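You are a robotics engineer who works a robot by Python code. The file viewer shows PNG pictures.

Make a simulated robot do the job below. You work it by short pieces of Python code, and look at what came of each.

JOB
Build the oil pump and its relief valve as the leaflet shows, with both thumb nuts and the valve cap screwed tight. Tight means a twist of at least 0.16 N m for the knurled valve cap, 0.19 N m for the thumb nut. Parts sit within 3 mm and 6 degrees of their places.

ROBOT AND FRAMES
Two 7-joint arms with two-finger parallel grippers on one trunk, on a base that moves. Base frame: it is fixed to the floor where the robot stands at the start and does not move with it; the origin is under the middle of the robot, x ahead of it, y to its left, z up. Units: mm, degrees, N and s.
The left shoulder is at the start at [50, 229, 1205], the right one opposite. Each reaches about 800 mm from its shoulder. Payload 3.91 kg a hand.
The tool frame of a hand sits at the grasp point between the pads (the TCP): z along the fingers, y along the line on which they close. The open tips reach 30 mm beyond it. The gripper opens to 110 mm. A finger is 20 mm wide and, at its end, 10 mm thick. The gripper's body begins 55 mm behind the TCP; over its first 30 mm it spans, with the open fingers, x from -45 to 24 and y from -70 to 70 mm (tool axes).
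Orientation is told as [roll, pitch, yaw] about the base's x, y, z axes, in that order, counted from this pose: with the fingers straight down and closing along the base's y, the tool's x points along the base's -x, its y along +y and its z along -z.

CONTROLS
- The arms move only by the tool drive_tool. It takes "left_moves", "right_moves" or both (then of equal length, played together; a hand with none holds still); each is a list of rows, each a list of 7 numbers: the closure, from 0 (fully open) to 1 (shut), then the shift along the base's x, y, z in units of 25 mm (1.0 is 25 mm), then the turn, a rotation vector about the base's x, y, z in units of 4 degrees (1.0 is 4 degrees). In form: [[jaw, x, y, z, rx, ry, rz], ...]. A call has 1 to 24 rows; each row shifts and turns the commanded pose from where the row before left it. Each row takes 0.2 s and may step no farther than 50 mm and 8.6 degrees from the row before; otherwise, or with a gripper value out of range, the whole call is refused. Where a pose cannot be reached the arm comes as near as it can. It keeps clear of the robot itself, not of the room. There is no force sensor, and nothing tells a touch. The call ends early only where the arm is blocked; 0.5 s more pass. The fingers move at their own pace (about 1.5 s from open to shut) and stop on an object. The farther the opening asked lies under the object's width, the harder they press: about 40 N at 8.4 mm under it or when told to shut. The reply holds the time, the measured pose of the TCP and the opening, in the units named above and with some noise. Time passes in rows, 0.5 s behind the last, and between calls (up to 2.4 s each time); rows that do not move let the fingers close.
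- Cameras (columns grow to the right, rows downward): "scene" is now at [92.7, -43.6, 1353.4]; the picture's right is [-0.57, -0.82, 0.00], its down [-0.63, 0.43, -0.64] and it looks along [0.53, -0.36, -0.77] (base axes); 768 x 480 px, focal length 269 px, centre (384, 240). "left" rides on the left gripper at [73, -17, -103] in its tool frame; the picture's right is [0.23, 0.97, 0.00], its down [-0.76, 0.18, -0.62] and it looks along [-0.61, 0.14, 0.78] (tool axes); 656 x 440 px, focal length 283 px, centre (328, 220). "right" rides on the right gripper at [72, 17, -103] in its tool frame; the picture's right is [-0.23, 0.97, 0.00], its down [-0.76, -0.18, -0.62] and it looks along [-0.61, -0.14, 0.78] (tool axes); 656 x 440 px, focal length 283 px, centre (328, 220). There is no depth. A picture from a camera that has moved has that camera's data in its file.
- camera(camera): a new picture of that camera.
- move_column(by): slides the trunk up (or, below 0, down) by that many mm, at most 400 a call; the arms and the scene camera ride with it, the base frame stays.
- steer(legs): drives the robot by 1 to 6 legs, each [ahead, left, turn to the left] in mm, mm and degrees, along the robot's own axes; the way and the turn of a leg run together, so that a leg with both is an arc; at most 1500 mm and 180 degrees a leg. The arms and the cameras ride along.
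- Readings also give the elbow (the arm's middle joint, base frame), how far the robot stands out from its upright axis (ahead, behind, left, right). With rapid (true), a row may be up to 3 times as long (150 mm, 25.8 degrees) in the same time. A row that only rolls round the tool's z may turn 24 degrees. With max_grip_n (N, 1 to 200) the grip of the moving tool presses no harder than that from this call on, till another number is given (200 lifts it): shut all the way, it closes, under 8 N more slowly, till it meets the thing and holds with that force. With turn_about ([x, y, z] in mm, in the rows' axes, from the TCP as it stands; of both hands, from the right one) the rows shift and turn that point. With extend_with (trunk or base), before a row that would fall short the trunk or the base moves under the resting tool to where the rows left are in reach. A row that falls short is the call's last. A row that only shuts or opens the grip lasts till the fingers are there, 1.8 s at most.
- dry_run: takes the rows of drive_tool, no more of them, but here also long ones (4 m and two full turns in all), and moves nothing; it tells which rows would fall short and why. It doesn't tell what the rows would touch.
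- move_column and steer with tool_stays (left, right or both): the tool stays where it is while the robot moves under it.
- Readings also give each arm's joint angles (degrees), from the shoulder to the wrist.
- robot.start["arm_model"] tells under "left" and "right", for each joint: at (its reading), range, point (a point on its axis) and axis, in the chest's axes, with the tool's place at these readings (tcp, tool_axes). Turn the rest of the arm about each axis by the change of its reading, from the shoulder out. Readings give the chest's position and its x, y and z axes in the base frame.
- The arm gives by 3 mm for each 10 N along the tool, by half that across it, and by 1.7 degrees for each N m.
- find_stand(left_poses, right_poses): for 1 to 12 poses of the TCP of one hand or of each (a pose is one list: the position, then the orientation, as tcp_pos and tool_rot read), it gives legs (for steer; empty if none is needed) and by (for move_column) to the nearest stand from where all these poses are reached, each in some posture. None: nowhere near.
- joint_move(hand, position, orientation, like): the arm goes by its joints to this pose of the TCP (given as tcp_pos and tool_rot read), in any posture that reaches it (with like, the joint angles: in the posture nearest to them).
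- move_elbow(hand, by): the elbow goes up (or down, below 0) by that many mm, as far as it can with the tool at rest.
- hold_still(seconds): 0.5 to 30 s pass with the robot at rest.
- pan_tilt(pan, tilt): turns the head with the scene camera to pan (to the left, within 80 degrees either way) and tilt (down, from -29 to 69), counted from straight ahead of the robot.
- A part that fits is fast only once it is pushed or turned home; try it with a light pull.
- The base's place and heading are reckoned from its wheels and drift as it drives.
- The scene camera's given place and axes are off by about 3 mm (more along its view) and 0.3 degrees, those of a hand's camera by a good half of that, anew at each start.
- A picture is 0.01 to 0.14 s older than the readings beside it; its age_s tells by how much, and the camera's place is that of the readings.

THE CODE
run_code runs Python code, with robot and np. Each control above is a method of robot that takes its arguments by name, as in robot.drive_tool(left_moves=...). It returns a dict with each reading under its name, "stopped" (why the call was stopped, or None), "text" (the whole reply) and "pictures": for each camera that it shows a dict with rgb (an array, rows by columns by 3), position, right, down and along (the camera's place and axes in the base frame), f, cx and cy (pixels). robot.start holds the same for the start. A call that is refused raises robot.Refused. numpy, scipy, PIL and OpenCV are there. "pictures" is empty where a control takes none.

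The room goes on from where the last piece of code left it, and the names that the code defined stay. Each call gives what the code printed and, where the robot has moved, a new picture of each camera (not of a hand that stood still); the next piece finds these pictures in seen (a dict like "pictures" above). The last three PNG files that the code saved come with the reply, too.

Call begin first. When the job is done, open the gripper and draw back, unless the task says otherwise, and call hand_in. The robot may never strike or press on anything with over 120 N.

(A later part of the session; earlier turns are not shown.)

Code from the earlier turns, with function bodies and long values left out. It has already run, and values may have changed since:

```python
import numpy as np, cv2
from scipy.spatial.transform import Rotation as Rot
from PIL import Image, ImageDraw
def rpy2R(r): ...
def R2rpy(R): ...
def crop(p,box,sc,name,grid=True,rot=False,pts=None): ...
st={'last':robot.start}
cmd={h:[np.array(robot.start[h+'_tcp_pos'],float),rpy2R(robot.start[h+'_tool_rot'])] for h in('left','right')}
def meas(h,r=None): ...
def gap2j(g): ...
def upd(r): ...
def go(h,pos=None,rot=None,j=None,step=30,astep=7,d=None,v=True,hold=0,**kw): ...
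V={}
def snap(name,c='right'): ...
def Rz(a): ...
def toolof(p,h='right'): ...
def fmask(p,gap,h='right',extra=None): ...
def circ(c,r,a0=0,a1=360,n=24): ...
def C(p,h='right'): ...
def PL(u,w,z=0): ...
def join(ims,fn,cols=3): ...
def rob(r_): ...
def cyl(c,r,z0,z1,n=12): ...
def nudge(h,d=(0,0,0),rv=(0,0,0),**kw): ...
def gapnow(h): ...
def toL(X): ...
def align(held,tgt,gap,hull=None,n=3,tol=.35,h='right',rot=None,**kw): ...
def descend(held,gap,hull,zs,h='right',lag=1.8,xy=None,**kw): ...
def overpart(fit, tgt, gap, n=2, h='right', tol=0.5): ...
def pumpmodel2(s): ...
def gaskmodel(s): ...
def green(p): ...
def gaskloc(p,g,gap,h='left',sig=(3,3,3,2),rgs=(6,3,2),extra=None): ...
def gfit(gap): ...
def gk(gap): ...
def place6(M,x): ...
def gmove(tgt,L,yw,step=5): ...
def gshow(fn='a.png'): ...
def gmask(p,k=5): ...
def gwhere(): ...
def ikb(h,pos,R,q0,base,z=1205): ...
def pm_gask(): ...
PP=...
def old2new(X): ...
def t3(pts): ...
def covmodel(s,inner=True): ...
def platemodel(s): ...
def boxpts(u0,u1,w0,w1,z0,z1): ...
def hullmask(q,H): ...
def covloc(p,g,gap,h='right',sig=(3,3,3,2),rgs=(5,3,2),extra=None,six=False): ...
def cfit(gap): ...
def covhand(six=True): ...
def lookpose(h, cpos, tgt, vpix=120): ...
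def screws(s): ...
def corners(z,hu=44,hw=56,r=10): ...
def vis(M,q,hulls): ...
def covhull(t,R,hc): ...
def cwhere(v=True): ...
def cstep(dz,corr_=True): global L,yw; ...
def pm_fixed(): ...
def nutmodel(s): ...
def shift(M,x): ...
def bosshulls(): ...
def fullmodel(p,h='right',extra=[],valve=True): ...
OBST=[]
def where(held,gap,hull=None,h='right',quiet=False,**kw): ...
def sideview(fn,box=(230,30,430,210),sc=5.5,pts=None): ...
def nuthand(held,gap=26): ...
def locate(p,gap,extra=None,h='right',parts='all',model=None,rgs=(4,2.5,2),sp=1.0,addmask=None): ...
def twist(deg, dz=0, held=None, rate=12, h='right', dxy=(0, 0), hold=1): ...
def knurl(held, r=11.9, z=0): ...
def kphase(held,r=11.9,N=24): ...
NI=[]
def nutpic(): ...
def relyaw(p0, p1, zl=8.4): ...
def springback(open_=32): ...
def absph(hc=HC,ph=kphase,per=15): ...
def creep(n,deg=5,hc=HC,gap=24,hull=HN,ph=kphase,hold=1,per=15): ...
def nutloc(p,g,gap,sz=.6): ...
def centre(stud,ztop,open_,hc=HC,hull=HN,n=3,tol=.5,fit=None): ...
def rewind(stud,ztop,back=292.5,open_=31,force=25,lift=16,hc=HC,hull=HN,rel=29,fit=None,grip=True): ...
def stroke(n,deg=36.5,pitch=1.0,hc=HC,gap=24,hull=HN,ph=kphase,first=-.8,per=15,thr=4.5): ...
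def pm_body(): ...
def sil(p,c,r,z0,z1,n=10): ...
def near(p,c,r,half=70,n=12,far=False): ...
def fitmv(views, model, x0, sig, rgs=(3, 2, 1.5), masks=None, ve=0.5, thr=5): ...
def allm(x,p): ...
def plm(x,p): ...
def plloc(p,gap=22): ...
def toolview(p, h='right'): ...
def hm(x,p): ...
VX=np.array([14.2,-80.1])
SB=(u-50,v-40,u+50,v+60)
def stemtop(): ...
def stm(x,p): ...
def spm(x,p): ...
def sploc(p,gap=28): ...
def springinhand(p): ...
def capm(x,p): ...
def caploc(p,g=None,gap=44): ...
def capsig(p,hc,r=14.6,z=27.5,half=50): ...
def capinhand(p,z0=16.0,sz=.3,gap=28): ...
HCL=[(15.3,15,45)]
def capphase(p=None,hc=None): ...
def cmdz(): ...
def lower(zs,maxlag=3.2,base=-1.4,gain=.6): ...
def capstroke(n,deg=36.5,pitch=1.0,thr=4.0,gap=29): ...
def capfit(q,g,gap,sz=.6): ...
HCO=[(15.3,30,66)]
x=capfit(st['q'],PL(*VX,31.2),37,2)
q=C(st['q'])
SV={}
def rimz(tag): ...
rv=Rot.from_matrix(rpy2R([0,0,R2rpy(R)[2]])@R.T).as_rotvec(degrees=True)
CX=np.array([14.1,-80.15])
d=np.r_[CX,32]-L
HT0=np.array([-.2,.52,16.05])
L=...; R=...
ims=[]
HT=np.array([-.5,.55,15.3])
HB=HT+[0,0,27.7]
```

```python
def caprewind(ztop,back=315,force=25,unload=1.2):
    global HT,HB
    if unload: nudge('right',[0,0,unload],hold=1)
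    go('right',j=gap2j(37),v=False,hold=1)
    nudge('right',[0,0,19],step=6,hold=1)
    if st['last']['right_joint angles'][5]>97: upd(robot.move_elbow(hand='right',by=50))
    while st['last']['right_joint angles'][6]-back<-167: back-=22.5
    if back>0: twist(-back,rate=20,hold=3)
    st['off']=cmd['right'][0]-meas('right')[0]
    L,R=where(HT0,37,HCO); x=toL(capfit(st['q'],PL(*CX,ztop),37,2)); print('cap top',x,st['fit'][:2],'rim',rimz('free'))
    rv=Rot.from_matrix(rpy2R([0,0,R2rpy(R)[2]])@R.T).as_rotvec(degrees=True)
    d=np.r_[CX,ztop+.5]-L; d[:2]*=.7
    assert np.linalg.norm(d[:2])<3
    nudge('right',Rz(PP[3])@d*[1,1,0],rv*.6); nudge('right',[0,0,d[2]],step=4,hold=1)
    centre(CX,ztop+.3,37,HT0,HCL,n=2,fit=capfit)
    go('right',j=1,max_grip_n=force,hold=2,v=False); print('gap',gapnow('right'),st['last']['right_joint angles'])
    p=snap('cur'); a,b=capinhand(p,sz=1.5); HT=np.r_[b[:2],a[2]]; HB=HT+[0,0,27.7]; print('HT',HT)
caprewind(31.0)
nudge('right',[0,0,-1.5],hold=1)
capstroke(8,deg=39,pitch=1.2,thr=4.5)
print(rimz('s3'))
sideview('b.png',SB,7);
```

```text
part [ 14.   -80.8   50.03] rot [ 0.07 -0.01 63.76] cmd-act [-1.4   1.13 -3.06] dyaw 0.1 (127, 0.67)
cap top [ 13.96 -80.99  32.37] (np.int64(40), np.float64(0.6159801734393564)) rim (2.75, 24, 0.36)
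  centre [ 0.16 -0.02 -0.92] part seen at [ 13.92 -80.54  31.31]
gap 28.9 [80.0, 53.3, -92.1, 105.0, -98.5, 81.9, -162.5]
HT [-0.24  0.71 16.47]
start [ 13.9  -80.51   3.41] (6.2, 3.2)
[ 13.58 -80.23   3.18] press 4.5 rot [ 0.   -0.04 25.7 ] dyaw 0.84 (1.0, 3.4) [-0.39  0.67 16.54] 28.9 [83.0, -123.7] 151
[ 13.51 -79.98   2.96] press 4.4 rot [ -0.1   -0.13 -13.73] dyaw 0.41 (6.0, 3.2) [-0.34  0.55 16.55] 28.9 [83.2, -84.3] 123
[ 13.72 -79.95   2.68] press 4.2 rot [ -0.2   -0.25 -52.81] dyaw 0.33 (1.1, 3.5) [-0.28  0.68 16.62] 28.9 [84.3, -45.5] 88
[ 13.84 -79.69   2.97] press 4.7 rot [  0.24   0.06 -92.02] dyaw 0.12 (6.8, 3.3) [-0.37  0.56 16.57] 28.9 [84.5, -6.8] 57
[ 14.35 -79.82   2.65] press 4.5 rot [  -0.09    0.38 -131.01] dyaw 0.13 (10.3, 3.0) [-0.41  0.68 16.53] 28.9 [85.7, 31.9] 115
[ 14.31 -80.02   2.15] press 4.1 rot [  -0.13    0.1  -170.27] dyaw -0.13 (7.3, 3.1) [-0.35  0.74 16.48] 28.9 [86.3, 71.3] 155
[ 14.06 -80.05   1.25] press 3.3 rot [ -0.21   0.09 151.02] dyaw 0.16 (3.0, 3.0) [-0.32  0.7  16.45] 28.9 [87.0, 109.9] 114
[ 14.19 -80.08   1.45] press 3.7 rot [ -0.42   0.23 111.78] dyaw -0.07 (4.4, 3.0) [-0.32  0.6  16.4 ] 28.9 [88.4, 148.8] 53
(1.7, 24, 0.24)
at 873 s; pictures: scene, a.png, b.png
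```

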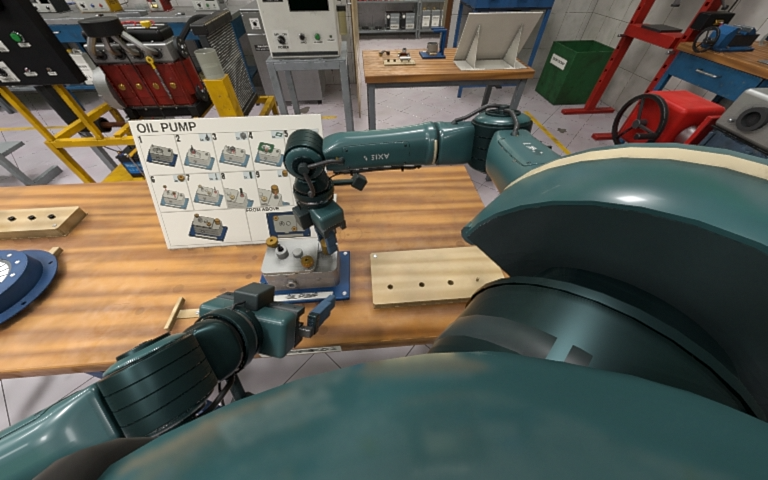

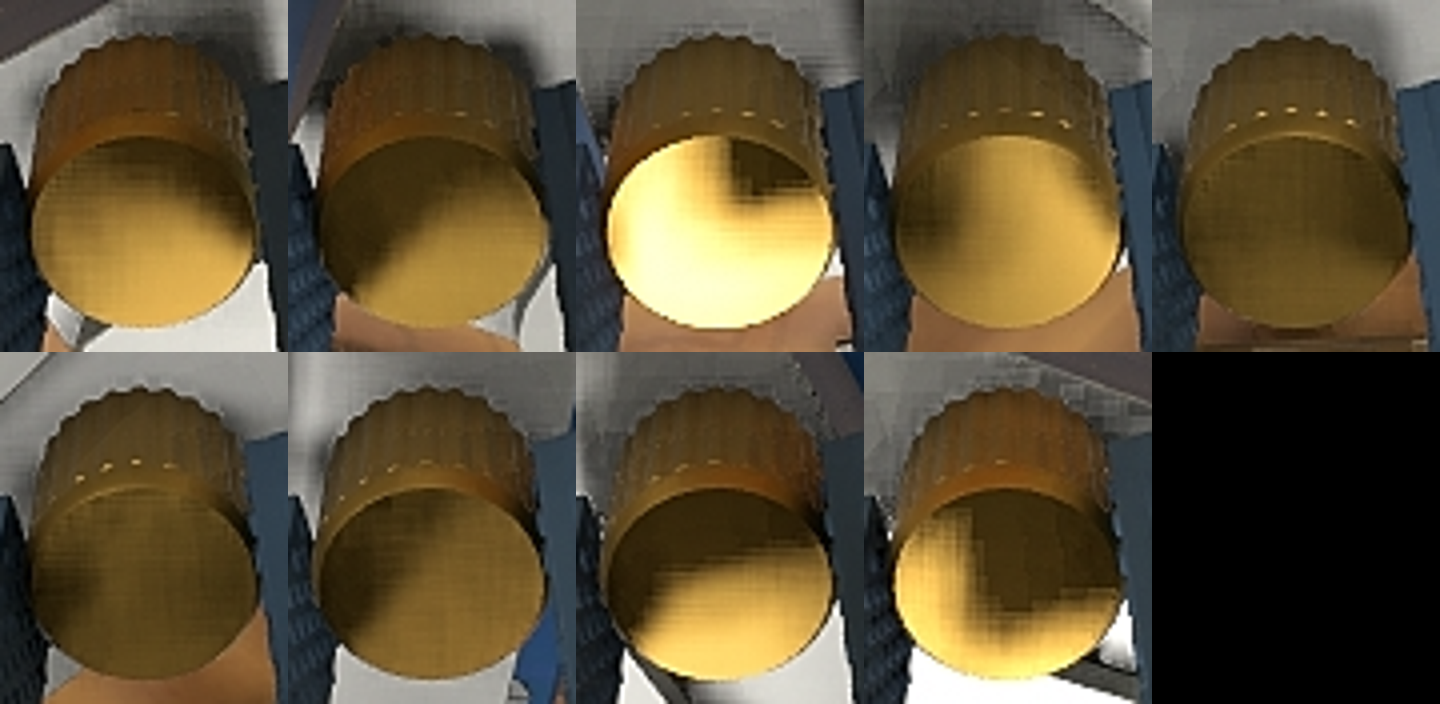

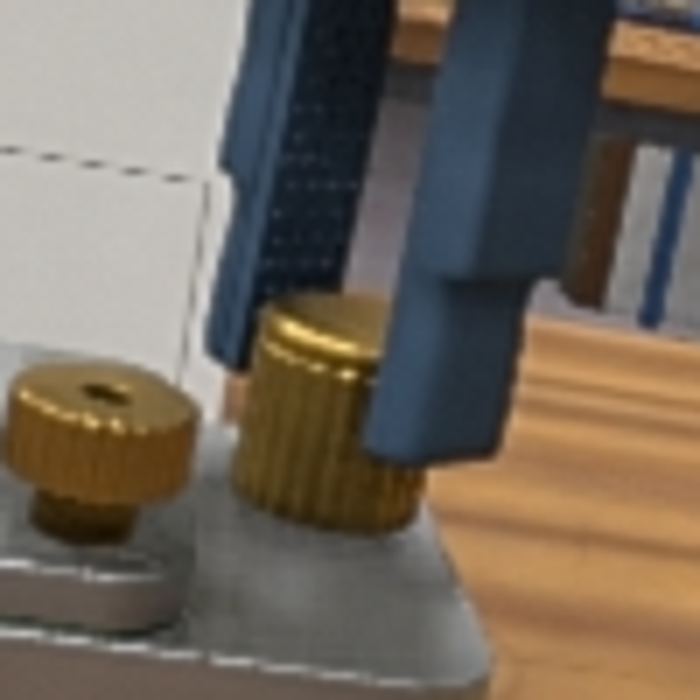

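```python
caprewind(29.9)
nudge('right',[0,0,-1.5],hold=1)
capstroke(8,deg=38,pitch=1.25,thr=3)
print(rimz('s4'))
sideview('b.png',SB,7);
```

```text
part [ 13.52 -81.05  50.56] rot [-0.02  0.06 66.89] cmd-act [-0.85  1.79 -4.46] dyaw -0.03 (115, 0.68)
cap top [ 13.96 -80.93  30.89] (np.int64(43), np.float64(0.6382418037755555)) rim (1.6, 24, 0.32)
  centre [ 0.38 -1.03  0.27] part seen at [ 13.94 -80.67  30.12]
  centre [ 0.46  0.04 -0.54] part seen at [ 13.91 -80.63  30.1 ]
gap 29.3 [78.7, 53.3, -90.2, 105.1, -99.1, 83.1, -165.4]
HT [-0.48  0.83 16.53]
start [ 13.81 -80.42   2.05] (8.3, 3.2)
[ 13.47 -80.31   2.2 ] press 5.8 rot [-0.13  0.05 29.48] dyaw 0.62 (0.2, 0.5) [-0.58  0.71 16.65] 29.2 [84.1, -127.6] 140
[ 13.47 -79.92   1.74] press 5.5 rot [-0.16  0.15 -8.55] dyaw 0.59 (7.7, 3.3) [-0.46  0.58 16.61] 29.2 [84.2, -89.9] 125
[ 13.69 -79.74   1.61] press 5.5 rot [ -0.19   0.2  -46.58] dyaw 0.56 (4.7, 3.4) [-0.41  0.72 16.65] 29.2 [85.0, -52.2] 96
[ 14.03 -80.81   1.1 ] press 5.1 rot [ -0.1   -0.23 -84.78] dyaw 0.36 (0.1, 5.7) [ 0.07  0.54 16.72] 28.9 [85.7, -14.2] 49
[ 14.19 -80.6    0.83] press 5.0 rot [  -0.14    0.43 -122.45] dyaw 0.69 (4.6, 1.4) [-0.01  0.56 16.5 ] 28.9 [86.3, 23.1] 109
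[ 14.01 -80.29   0.49] press 4.7 rot [  -0.12    0.17 -160.31] dyaw 0.84 (10.2, 1.1) [-0.62  0.66 16.42] 29.4 [87.4, 61.0] 136
[ 12.95 -80.     0.15] press 4.5 rot [ -0.38  -0.33 161.32] dyaw 0.46 (0.4, -3.2) [ 0.13  0.64 16.54] 29.5 [88.6, 98.6] 110
[ 14.13 -80.24   0.92] press 5.4 rot [ -0.02   0.03 123.25] dyaw 0.40 (3.2, -0.2) [-0.79  0.55 16.38] 29.6 [89.3, 136.7] 81
(1.17, 24, 0.19)
at 896 s; pictures: scene, right, a.png, b.png
```

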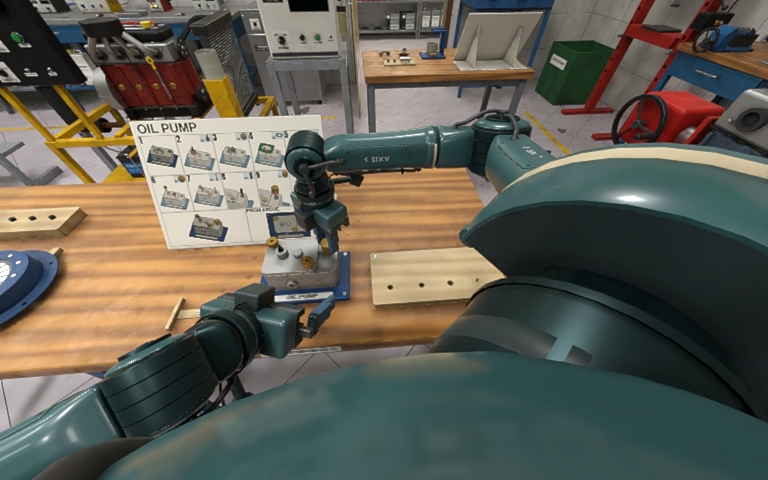

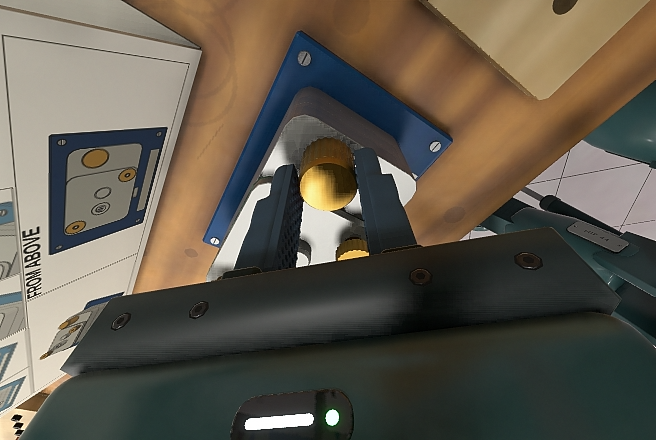

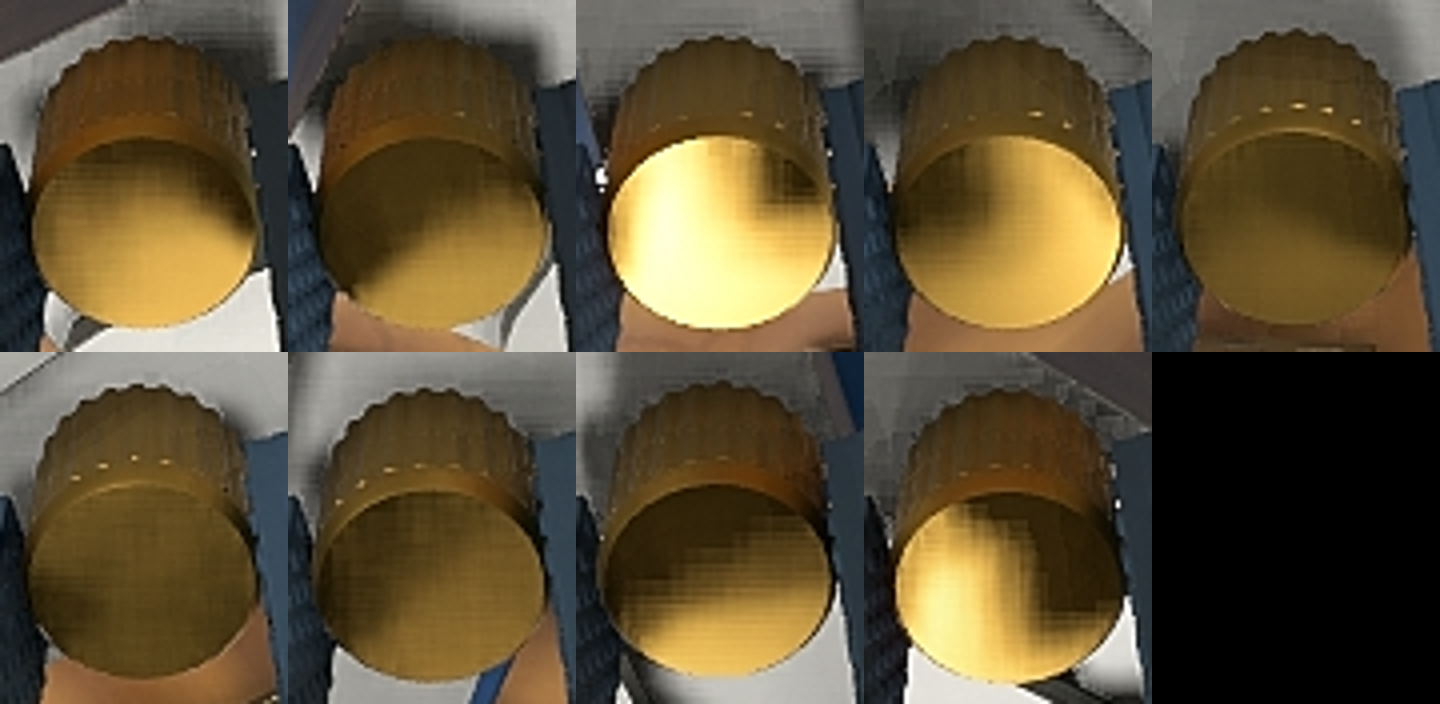

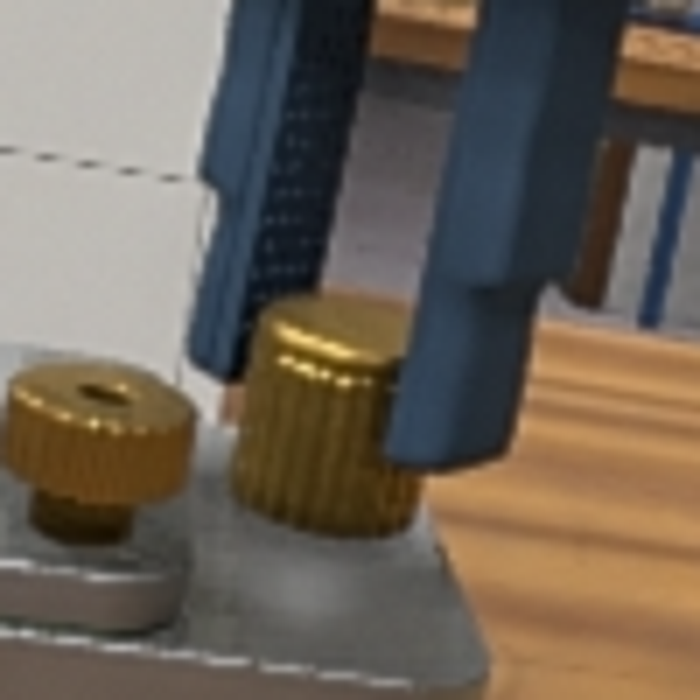

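```python
def capphase2(p=None):
    p=p or V['cur']; a,b=capinhand(p,z0=HT[2],sz=.3); best=None
    for r in np.arange(14.0,15.3,.15):
        aa,g=capsig(p,np.r_[b[:2],a[2]],r=r); c=(g*np.exp(1j*24*aa)).mean()
        if best is None or abs(c)>abs(best): best=c
    return round(float(abs(best)),1),round(float(np.degrees(np.angle(best))/24),1)
def capcreep(n,deg=5,gap=29,hold=1):
    NI.clear()
    for i in range(n+1):
        if i:
            if st['last']['right_joint angles'][6]+deg>168: print('wrist end'); break
            twist(deg,0,rate=2.5,hold=hold)
        L,R=where(HB,gap,HCL,quiet=True); y=R2rpy(R)[2]; p1=capphase2(); yc=R2rpy(cmd['right'][1])[2]
        print('yaw %.2f lag %.2f raw lag %.2f'%(y,(y-yc+180)%360-180,(R2rpy(toolof(V['cur'])[1])[2]-yc+180)%360-180),p1,'abs %.1f'%((y-p1[1])%15),'gap',gapnow('right'),'z %.1f'%L[2],st['last']['right_joint angles'][6])
        NI.append(Image.fromarray(V['cur']['rgb']).crop((292,128,364,176)).resize((360,240),Image.BICUBIC))
    join(NI,'a.png',4)
capcreep(6,4)
```

```text
yaw 123.25 lag 0.40 raw lag 0.24 (4.2, 0.2) abs 3.1 gap 29.6 z 0.9 136.7
yaw 119.34 lag 0.48 raw lag 0.30 (4.3, -3.2) abs 2.5 gap 29.0 z 0.7 140.7
yaw 115.35 lag 0.49 raw lag 0.47 (4.8, 7.4) abs 2.9 gap 29.2 z 1.2 144.5
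yaw 111.67 lag 0.82 raw lag 0.67 (4.7, 3.1) abs 3.6 gap 28.9 z 0.8 148.2
yaw 107.44 lag 0.58 raw lag 0.48 (4.5, -0.7) abs 3.1 gap 29.5 z 1.1 152.5
yaw 103.43 lag 0.57 raw lag 0.44 (6.6, -3.8) abs 2.2 gap 29.6 z 0.9 156.4
yaw 99.31 lag 0.45 raw lag 0.44 (5.9, 6.7) abs 2.6 gap 29.6 z 0.2 160.4
at 900 s; pictures: scene, right, a.png
```

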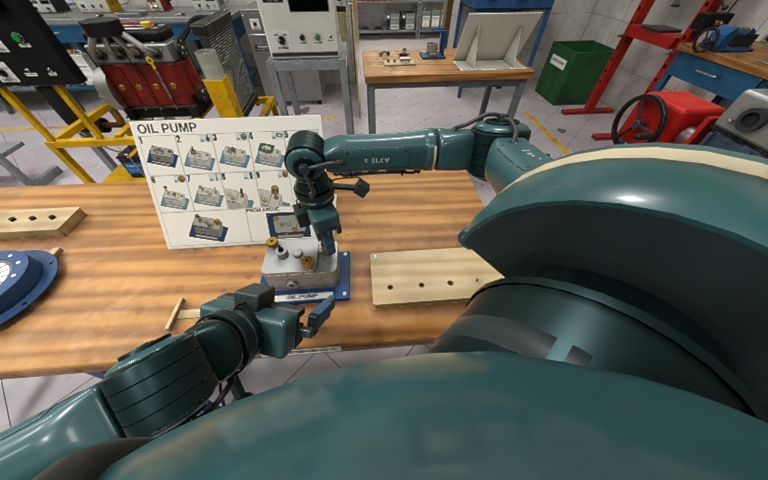

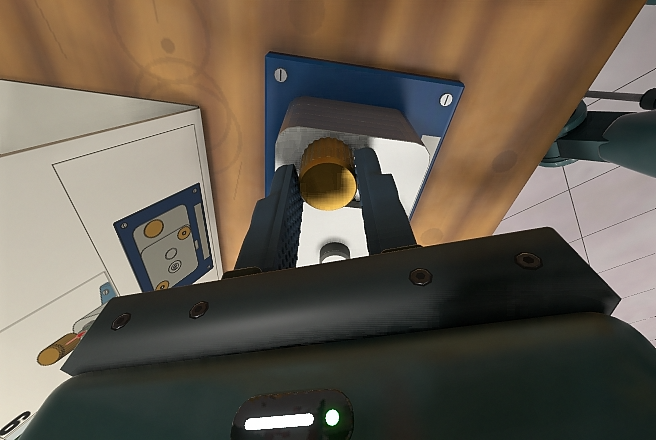

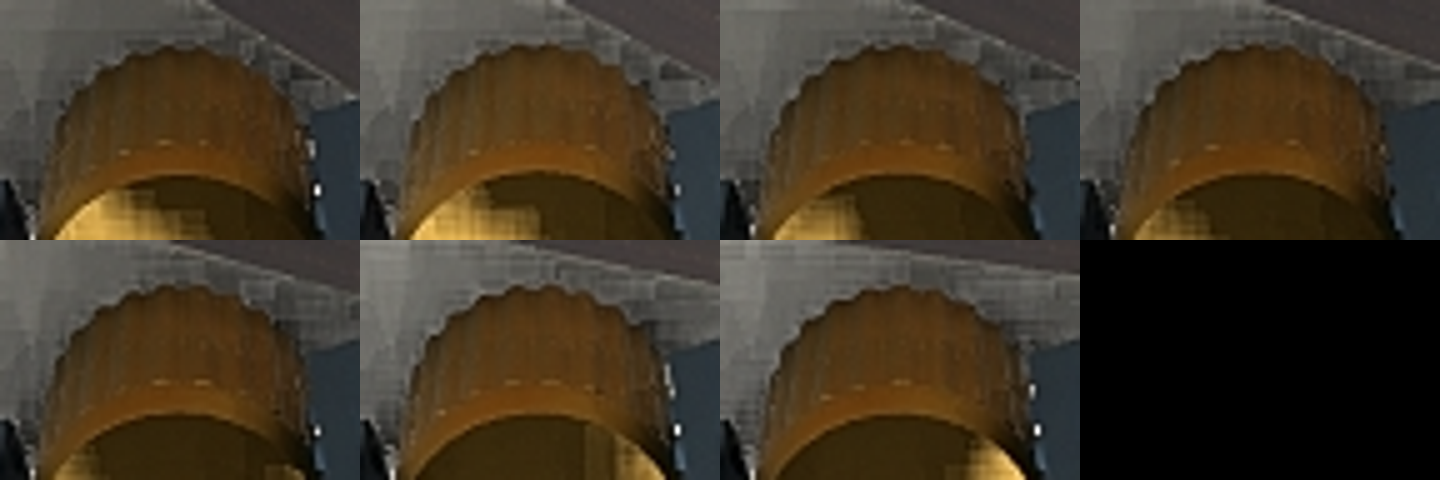

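```python
nudge('right',[0,0,1.3],hold=1); twist(4,0,rate=2,hold=2)
springback(37)
print(rimz('s5'))
```

```text
spring-back [-0.29  0.17  0.9  -0.19 -0.49  0.04] 52 raw 0.05 q7 164.6 164.9 => -0.02 N m
(1.14, 24, 0.27)
at 904 s; pictures: scene, right
```

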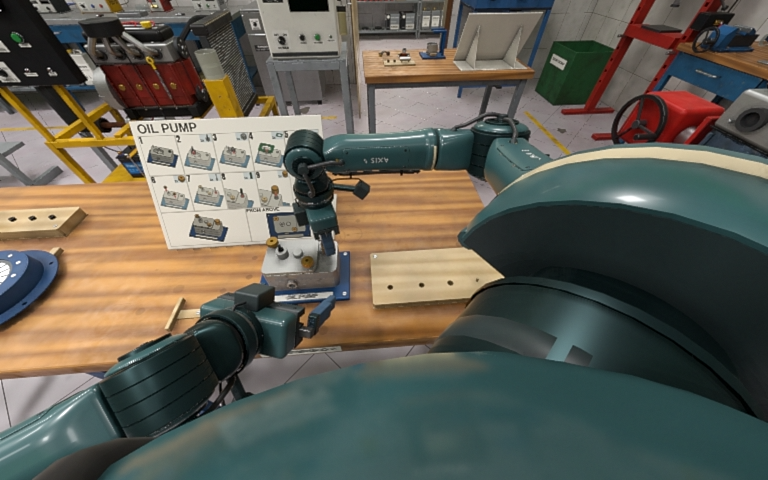

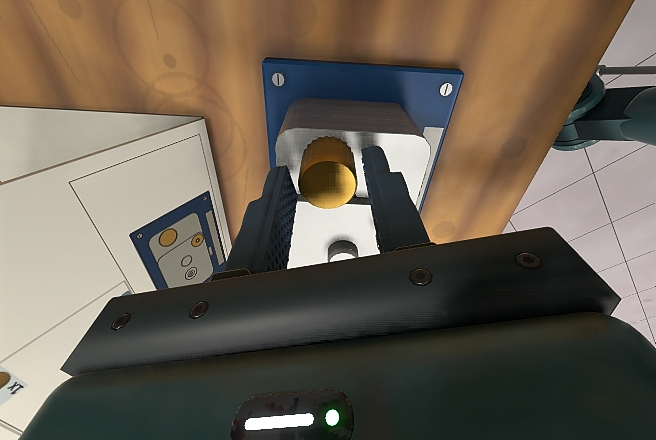

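```python
caprewind(29.5,back=247.5,force=33,unload=0)
capcreep(8,2.5)
```

```text
part [ 14.02 -80.48  49.18] rot [  0.02  -0.05 -17.56] cmd-act [ 0.06  1.33 -5.22] dyaw -0.09 (136, 0.51)
cap top [ 13.74 -80.06  29.01] (np.int64(44), np.float64(0.2735904199028816)) rim (1.13, 24, 0.3)
  centre [-1.17  0.6  -0.64] part seen at [ 13.52 -80.06  29.5 ]
  centre [-0.28 -0.55 -0.77] part seen at [ 13.44 -80.01  29.61]
  centre [-0.05  0.44  0.06] part seen at [ 13.49 -80.01  29.53]
gap 29.4 [75.1, 53.1, -85.6, 105.0, -100.5, 85.2, -81.6]
HT [-0.45  0.51 16.84]
yaw -17.59 lag 0.05 raw lag 0.15 (7.9, -4.9) abs 2.3 gap 29.4 z 0.8 -81.6
yaw -19.26 lag 0.88 raw lag 0.69 (7.2, -6.7) abs 2.4 gap 29.4 z 0.9 -79.6
yaw -21.86 lag 0.78 raw lag 0.61 (8.1, 5.4) abs 2.7 gap 29.5 z 0.8 -77.0
yaw -24.56 lag 0.58 raw lag 0.42 (7.6, 2.4) abs 3.0 gap 29.5 z 0.8 -74.3
yaw -26.76 lag 0.88 raw lag 0.64 (8.3, 0.2) abs 3.0 gap 29.4 z 0.8 -72.0
yaw -29.57 lag 0.58 raw lag 0.38 (8.3, -2.0) abs 2.4 gap 29.4 z 0.8 -69.2
yaw -32.36 lag 0.29 raw lag 0.23 (8.2, -4.9) abs 2.5 gap 29.1 z 0.8 -66.6
yaw -34.73 lag 0.41 raw lag 0.28 (7.4, 7.4) abs 2.9 gap 28.8 z 0.8 -64.2
yaw -36.95 lag 0.69 raw lag 0.54 (7.4, 5.2) abs 2.8 gap 28.8 z 0.7 -62.1
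at 918 s; pictures: scene, right, a.png
```

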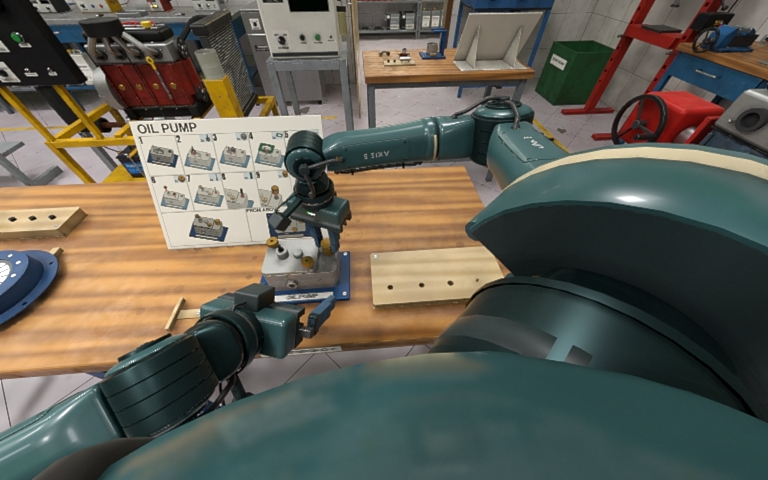

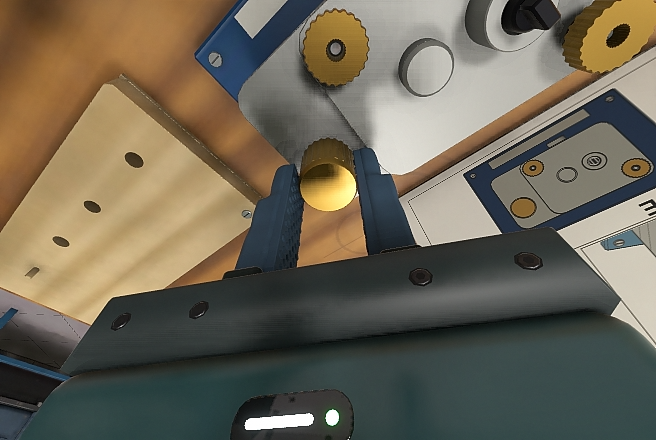

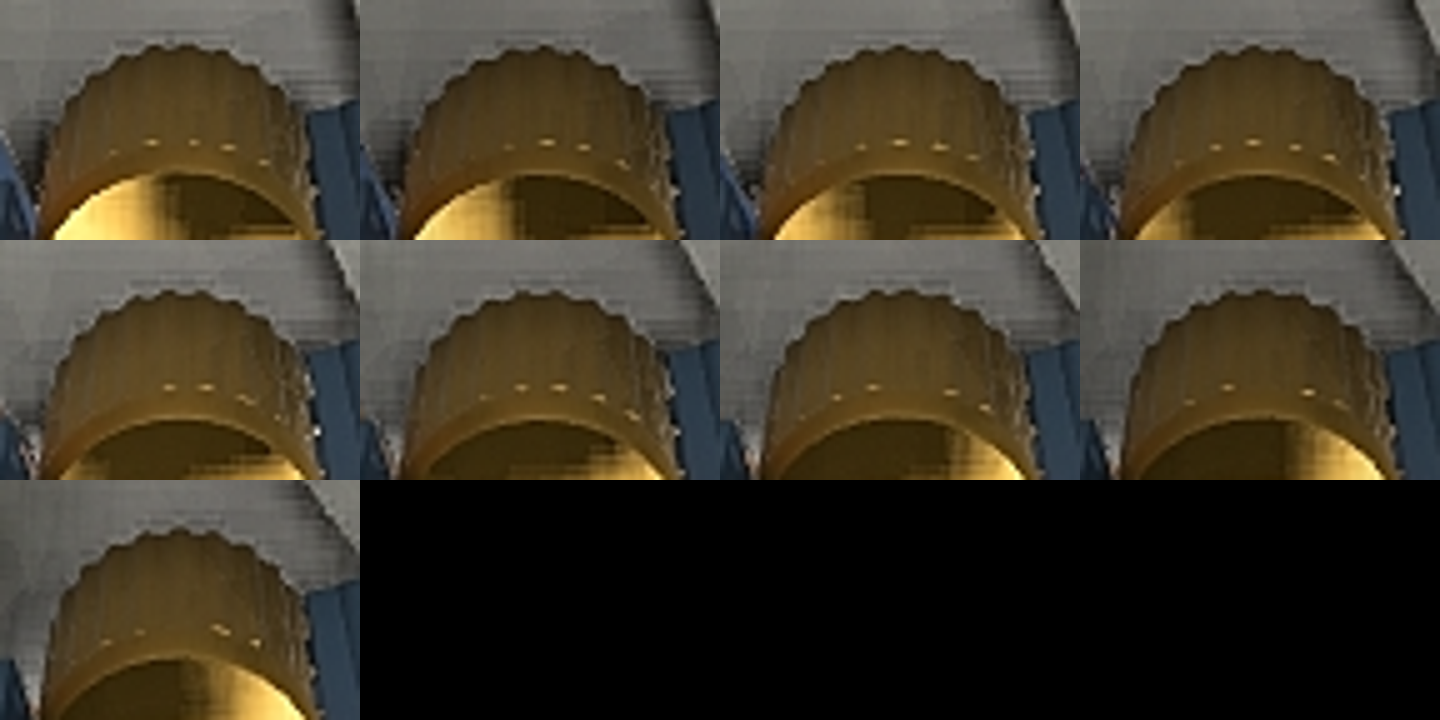

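```python
capcreep(1,2.5)
springback(37)
where(HT,37,HCL); print(capphase2(), (R2rpy(toolof(st['q'])[1])[2]-capphase2()[1])%15, rimz('s6'))
```

```text
yaw -36.95 lag 0.69 raw lag 0.54 (7.6, 5.2) abs 2.8 gap 28.8 z 0.7 -62.1
yaw -39.20 lag 0.95 raw lag 0.74 (7.0, 3.0) abs 2.8 gap 28.9 z 0.7 -59.7
spring-back [-0.05 -1.19 -0.    0.05  0.05 -0.99] 206 raw -0.64 q7 -59.7 -59.2 => 0.58 N m
  part [ 13.33 -80.95  28.45] rot [  0.1    0.12 -40.04] cmd-act [ 0.15  1.84 -5.88] dyaw -0.1 (106, 0.51)
(7.0, 1.6) 3.3599470333554535 (1.12, 24, 0.31)
at 919 s; pictures: scene, right, a.png
```

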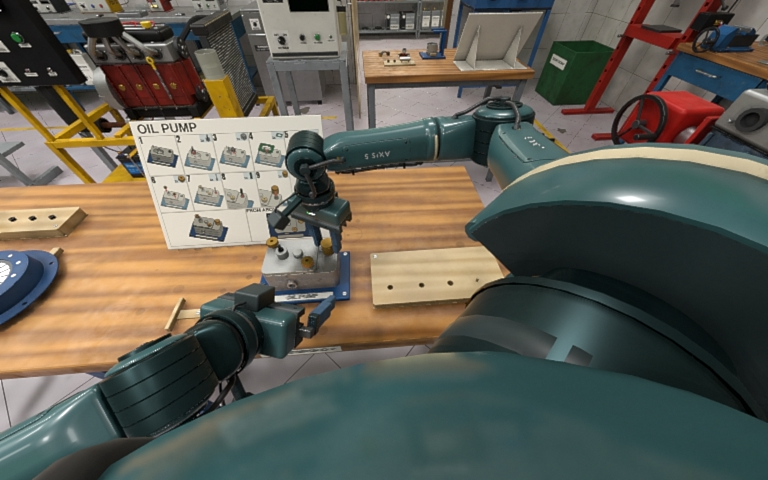

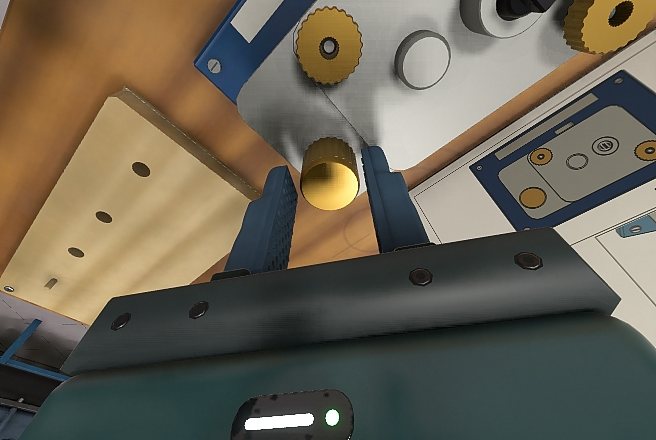

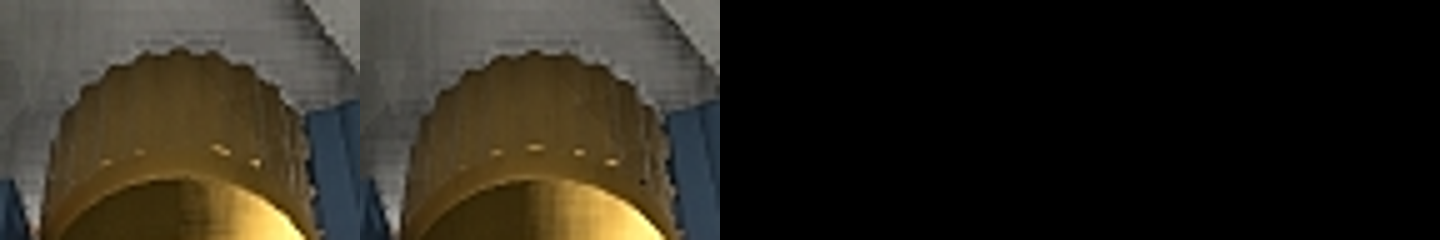

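```python
nudge('right',[0,0,25],step=6); nudge('right',[0,0,30],step=12)
go('right',PL(20,-35,105),[0,0,-11],j=0,astep=8,hold=6,v=False)
L,R=where([0,.5,30],110); q=st['q']
print('cap',toL(capfit(q,PL(*CX,29),110,1.5)),st['fit'][:2])
for s in ((-30,-41),(30,41)):
    try: print('nut',toL(nutloc(q,PL(*s,26.5),110,1.5)),st['fit'][:2])
    except RuntimeError as e: print(e)
crop(C(q),(220,20,520,230),4,'a.png',rot=True,grid=False)
p=snap('side','left'); crop(p,(280,10,600,240),4.3,'b.png',rot=True,grid=False)
```

```text
part [ 21.72 -36.56  81.32] rot [ -0.11  -0.35 -11.11] cmd-act [-1.54  2.   -6.32] dyaw 0.11 (154, 0.48)
cap [ 13.89 -80.07  28.91] (np.int64(44), np.float64(0.2898488636784171))
nut [-30.52 -40.57  31.27] (np.int64(68), np.float64(0.864281561302408))
nut [30.66 41.27 25.53] (np.int64(46), np.float64(0.28351077448260753))
at 924 s; pictures: scene, right, a.png, b.png
```

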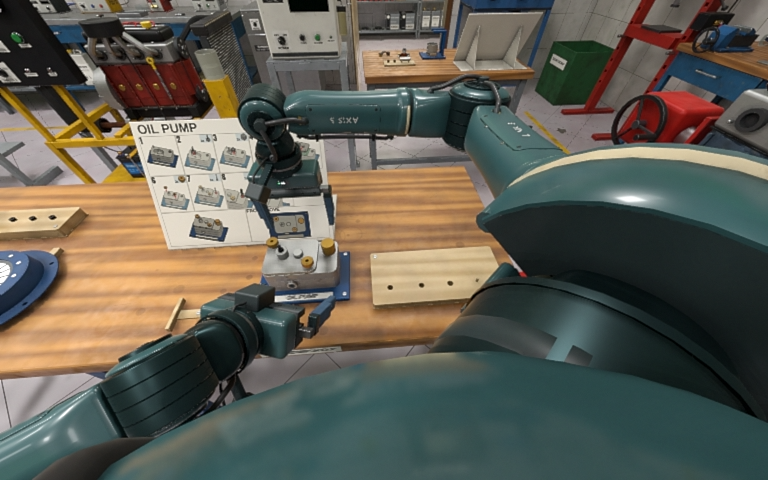

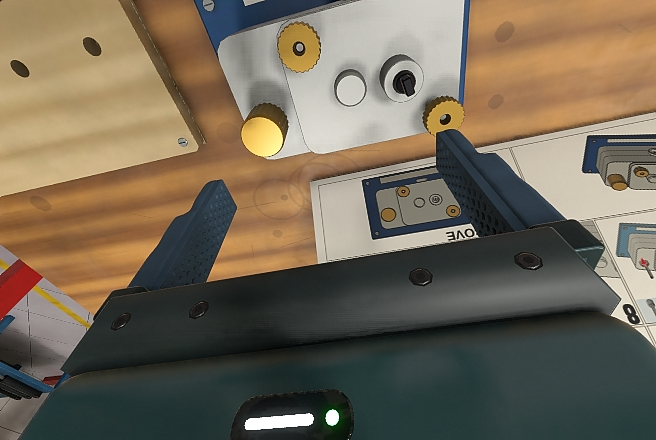

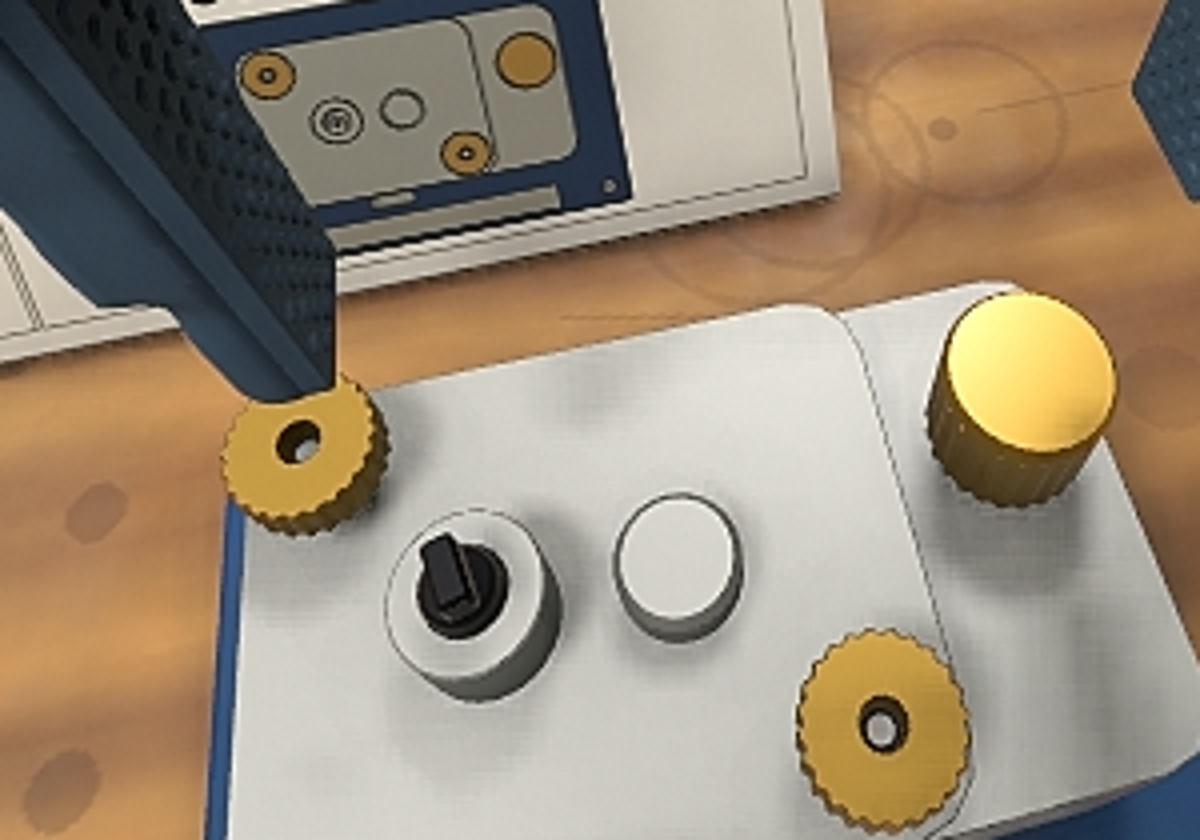

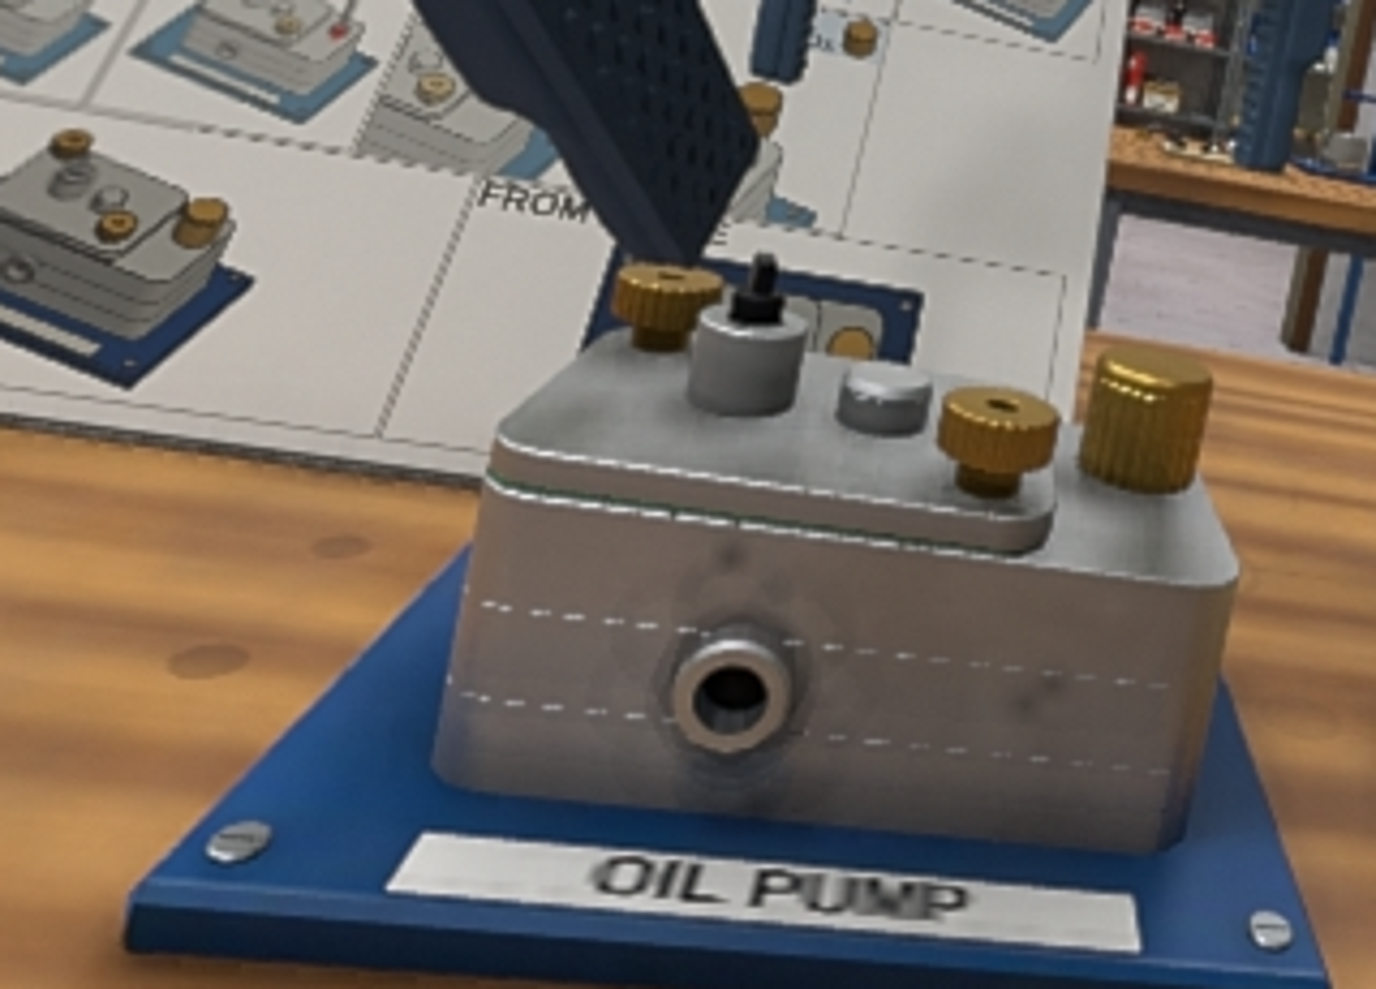

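```python
print(rimz('fin')); q=SV['fin']
pts=np.r_[circ(PL(-30,-41,26.5),12)[0],near(q,PL(-30,-41,8.6),6.5,80,8)[0],circ(PL(30,41,26.5),12)[0],near(q,PL(30,41,8.6),6.5,80,8)[0],circ(PL(*CX,28.9),13.8)[0]]
crop(q,(310,105,470,195),8.5,'a.png',rot=True,grid=False,pts=pts)
go('right',PL(-20,-150,170),step=20,v=False)
go('right',PL(-40,-260,200),step=20)
go('left',PL(-200,30,130),step=15,v=False)
go('left',PL(-240,170,150),step=20)
r=robot.hold_still(seconds=2)
print(gapnow('left'),gapnow('right'))
```

```text
(1.1, 24, 0.33)
right t 927.4 pos [424.1, -625.5, 1094.3] rot [-0.1, -0.3, -11.1] gap 110.0 | cmd [ 423.67 -625.92 1089.36] [  0.   0. -11.] | stop None
left t 931.1 pos [312.0, -166.0, 1040.4] rot [-2.2, -50.4, -26.6] gap 110.0 | cmd [ 311.43 -165.15 1039.36] [ -2.38 -50.34 -26.73] | stop None
110.0 110.0
at 933 s; pictures: scene, right, left, a.png
```

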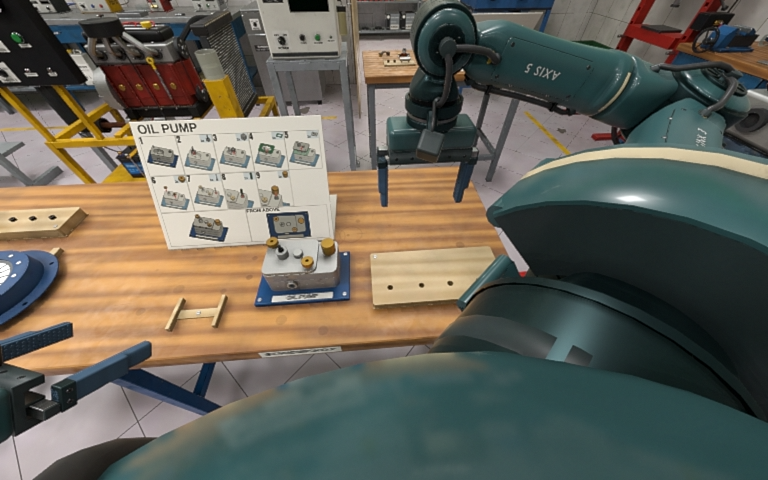

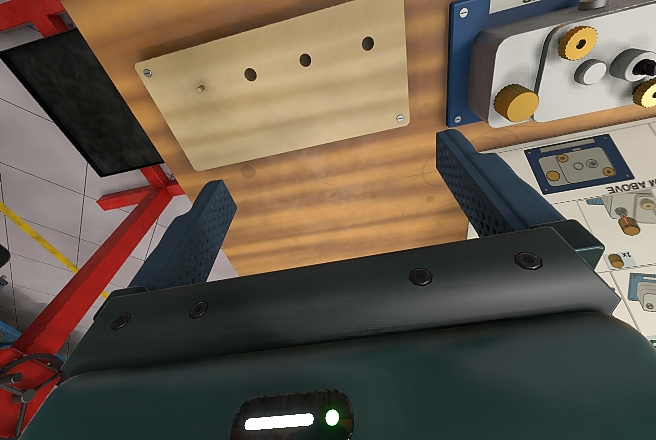

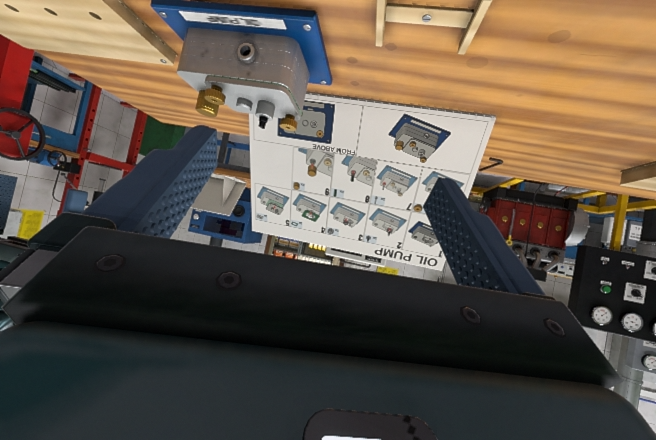

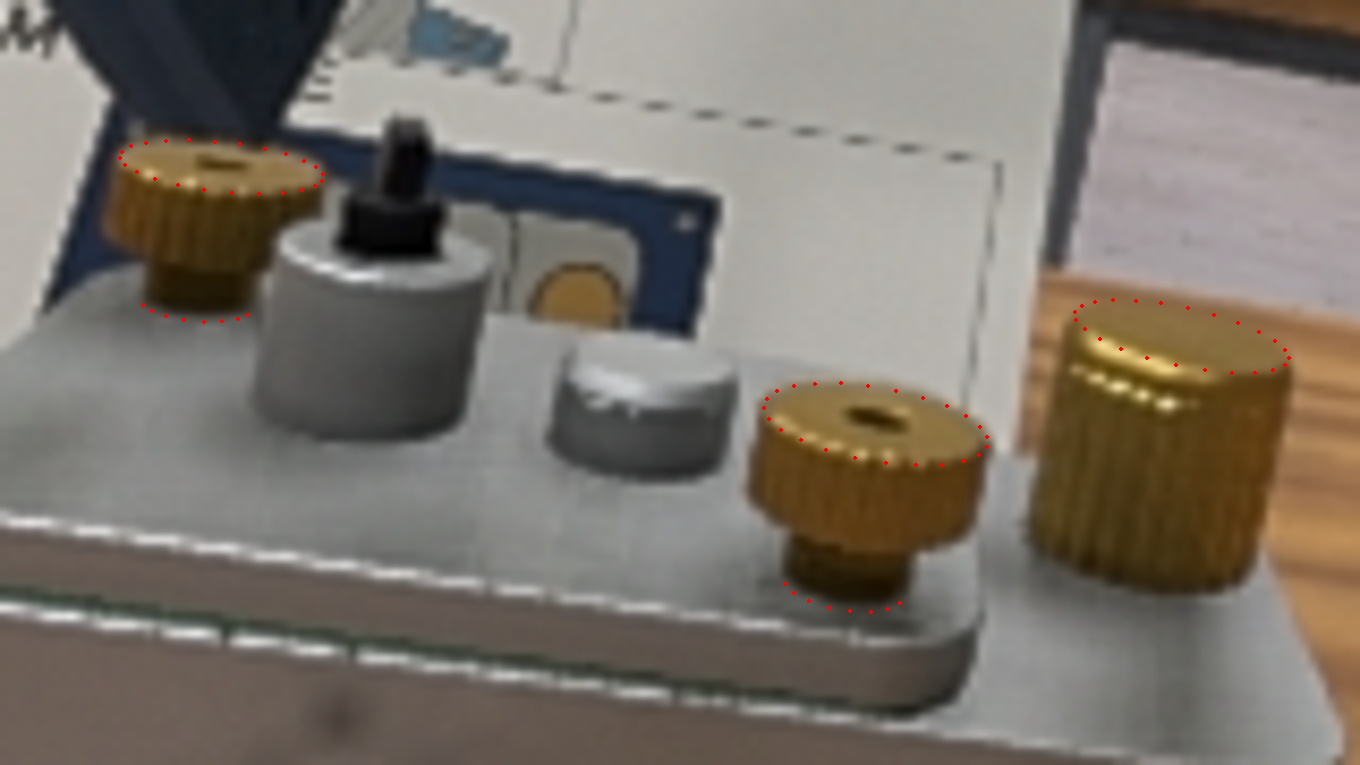

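Request:
hand_in()

```text
Handed in.
```

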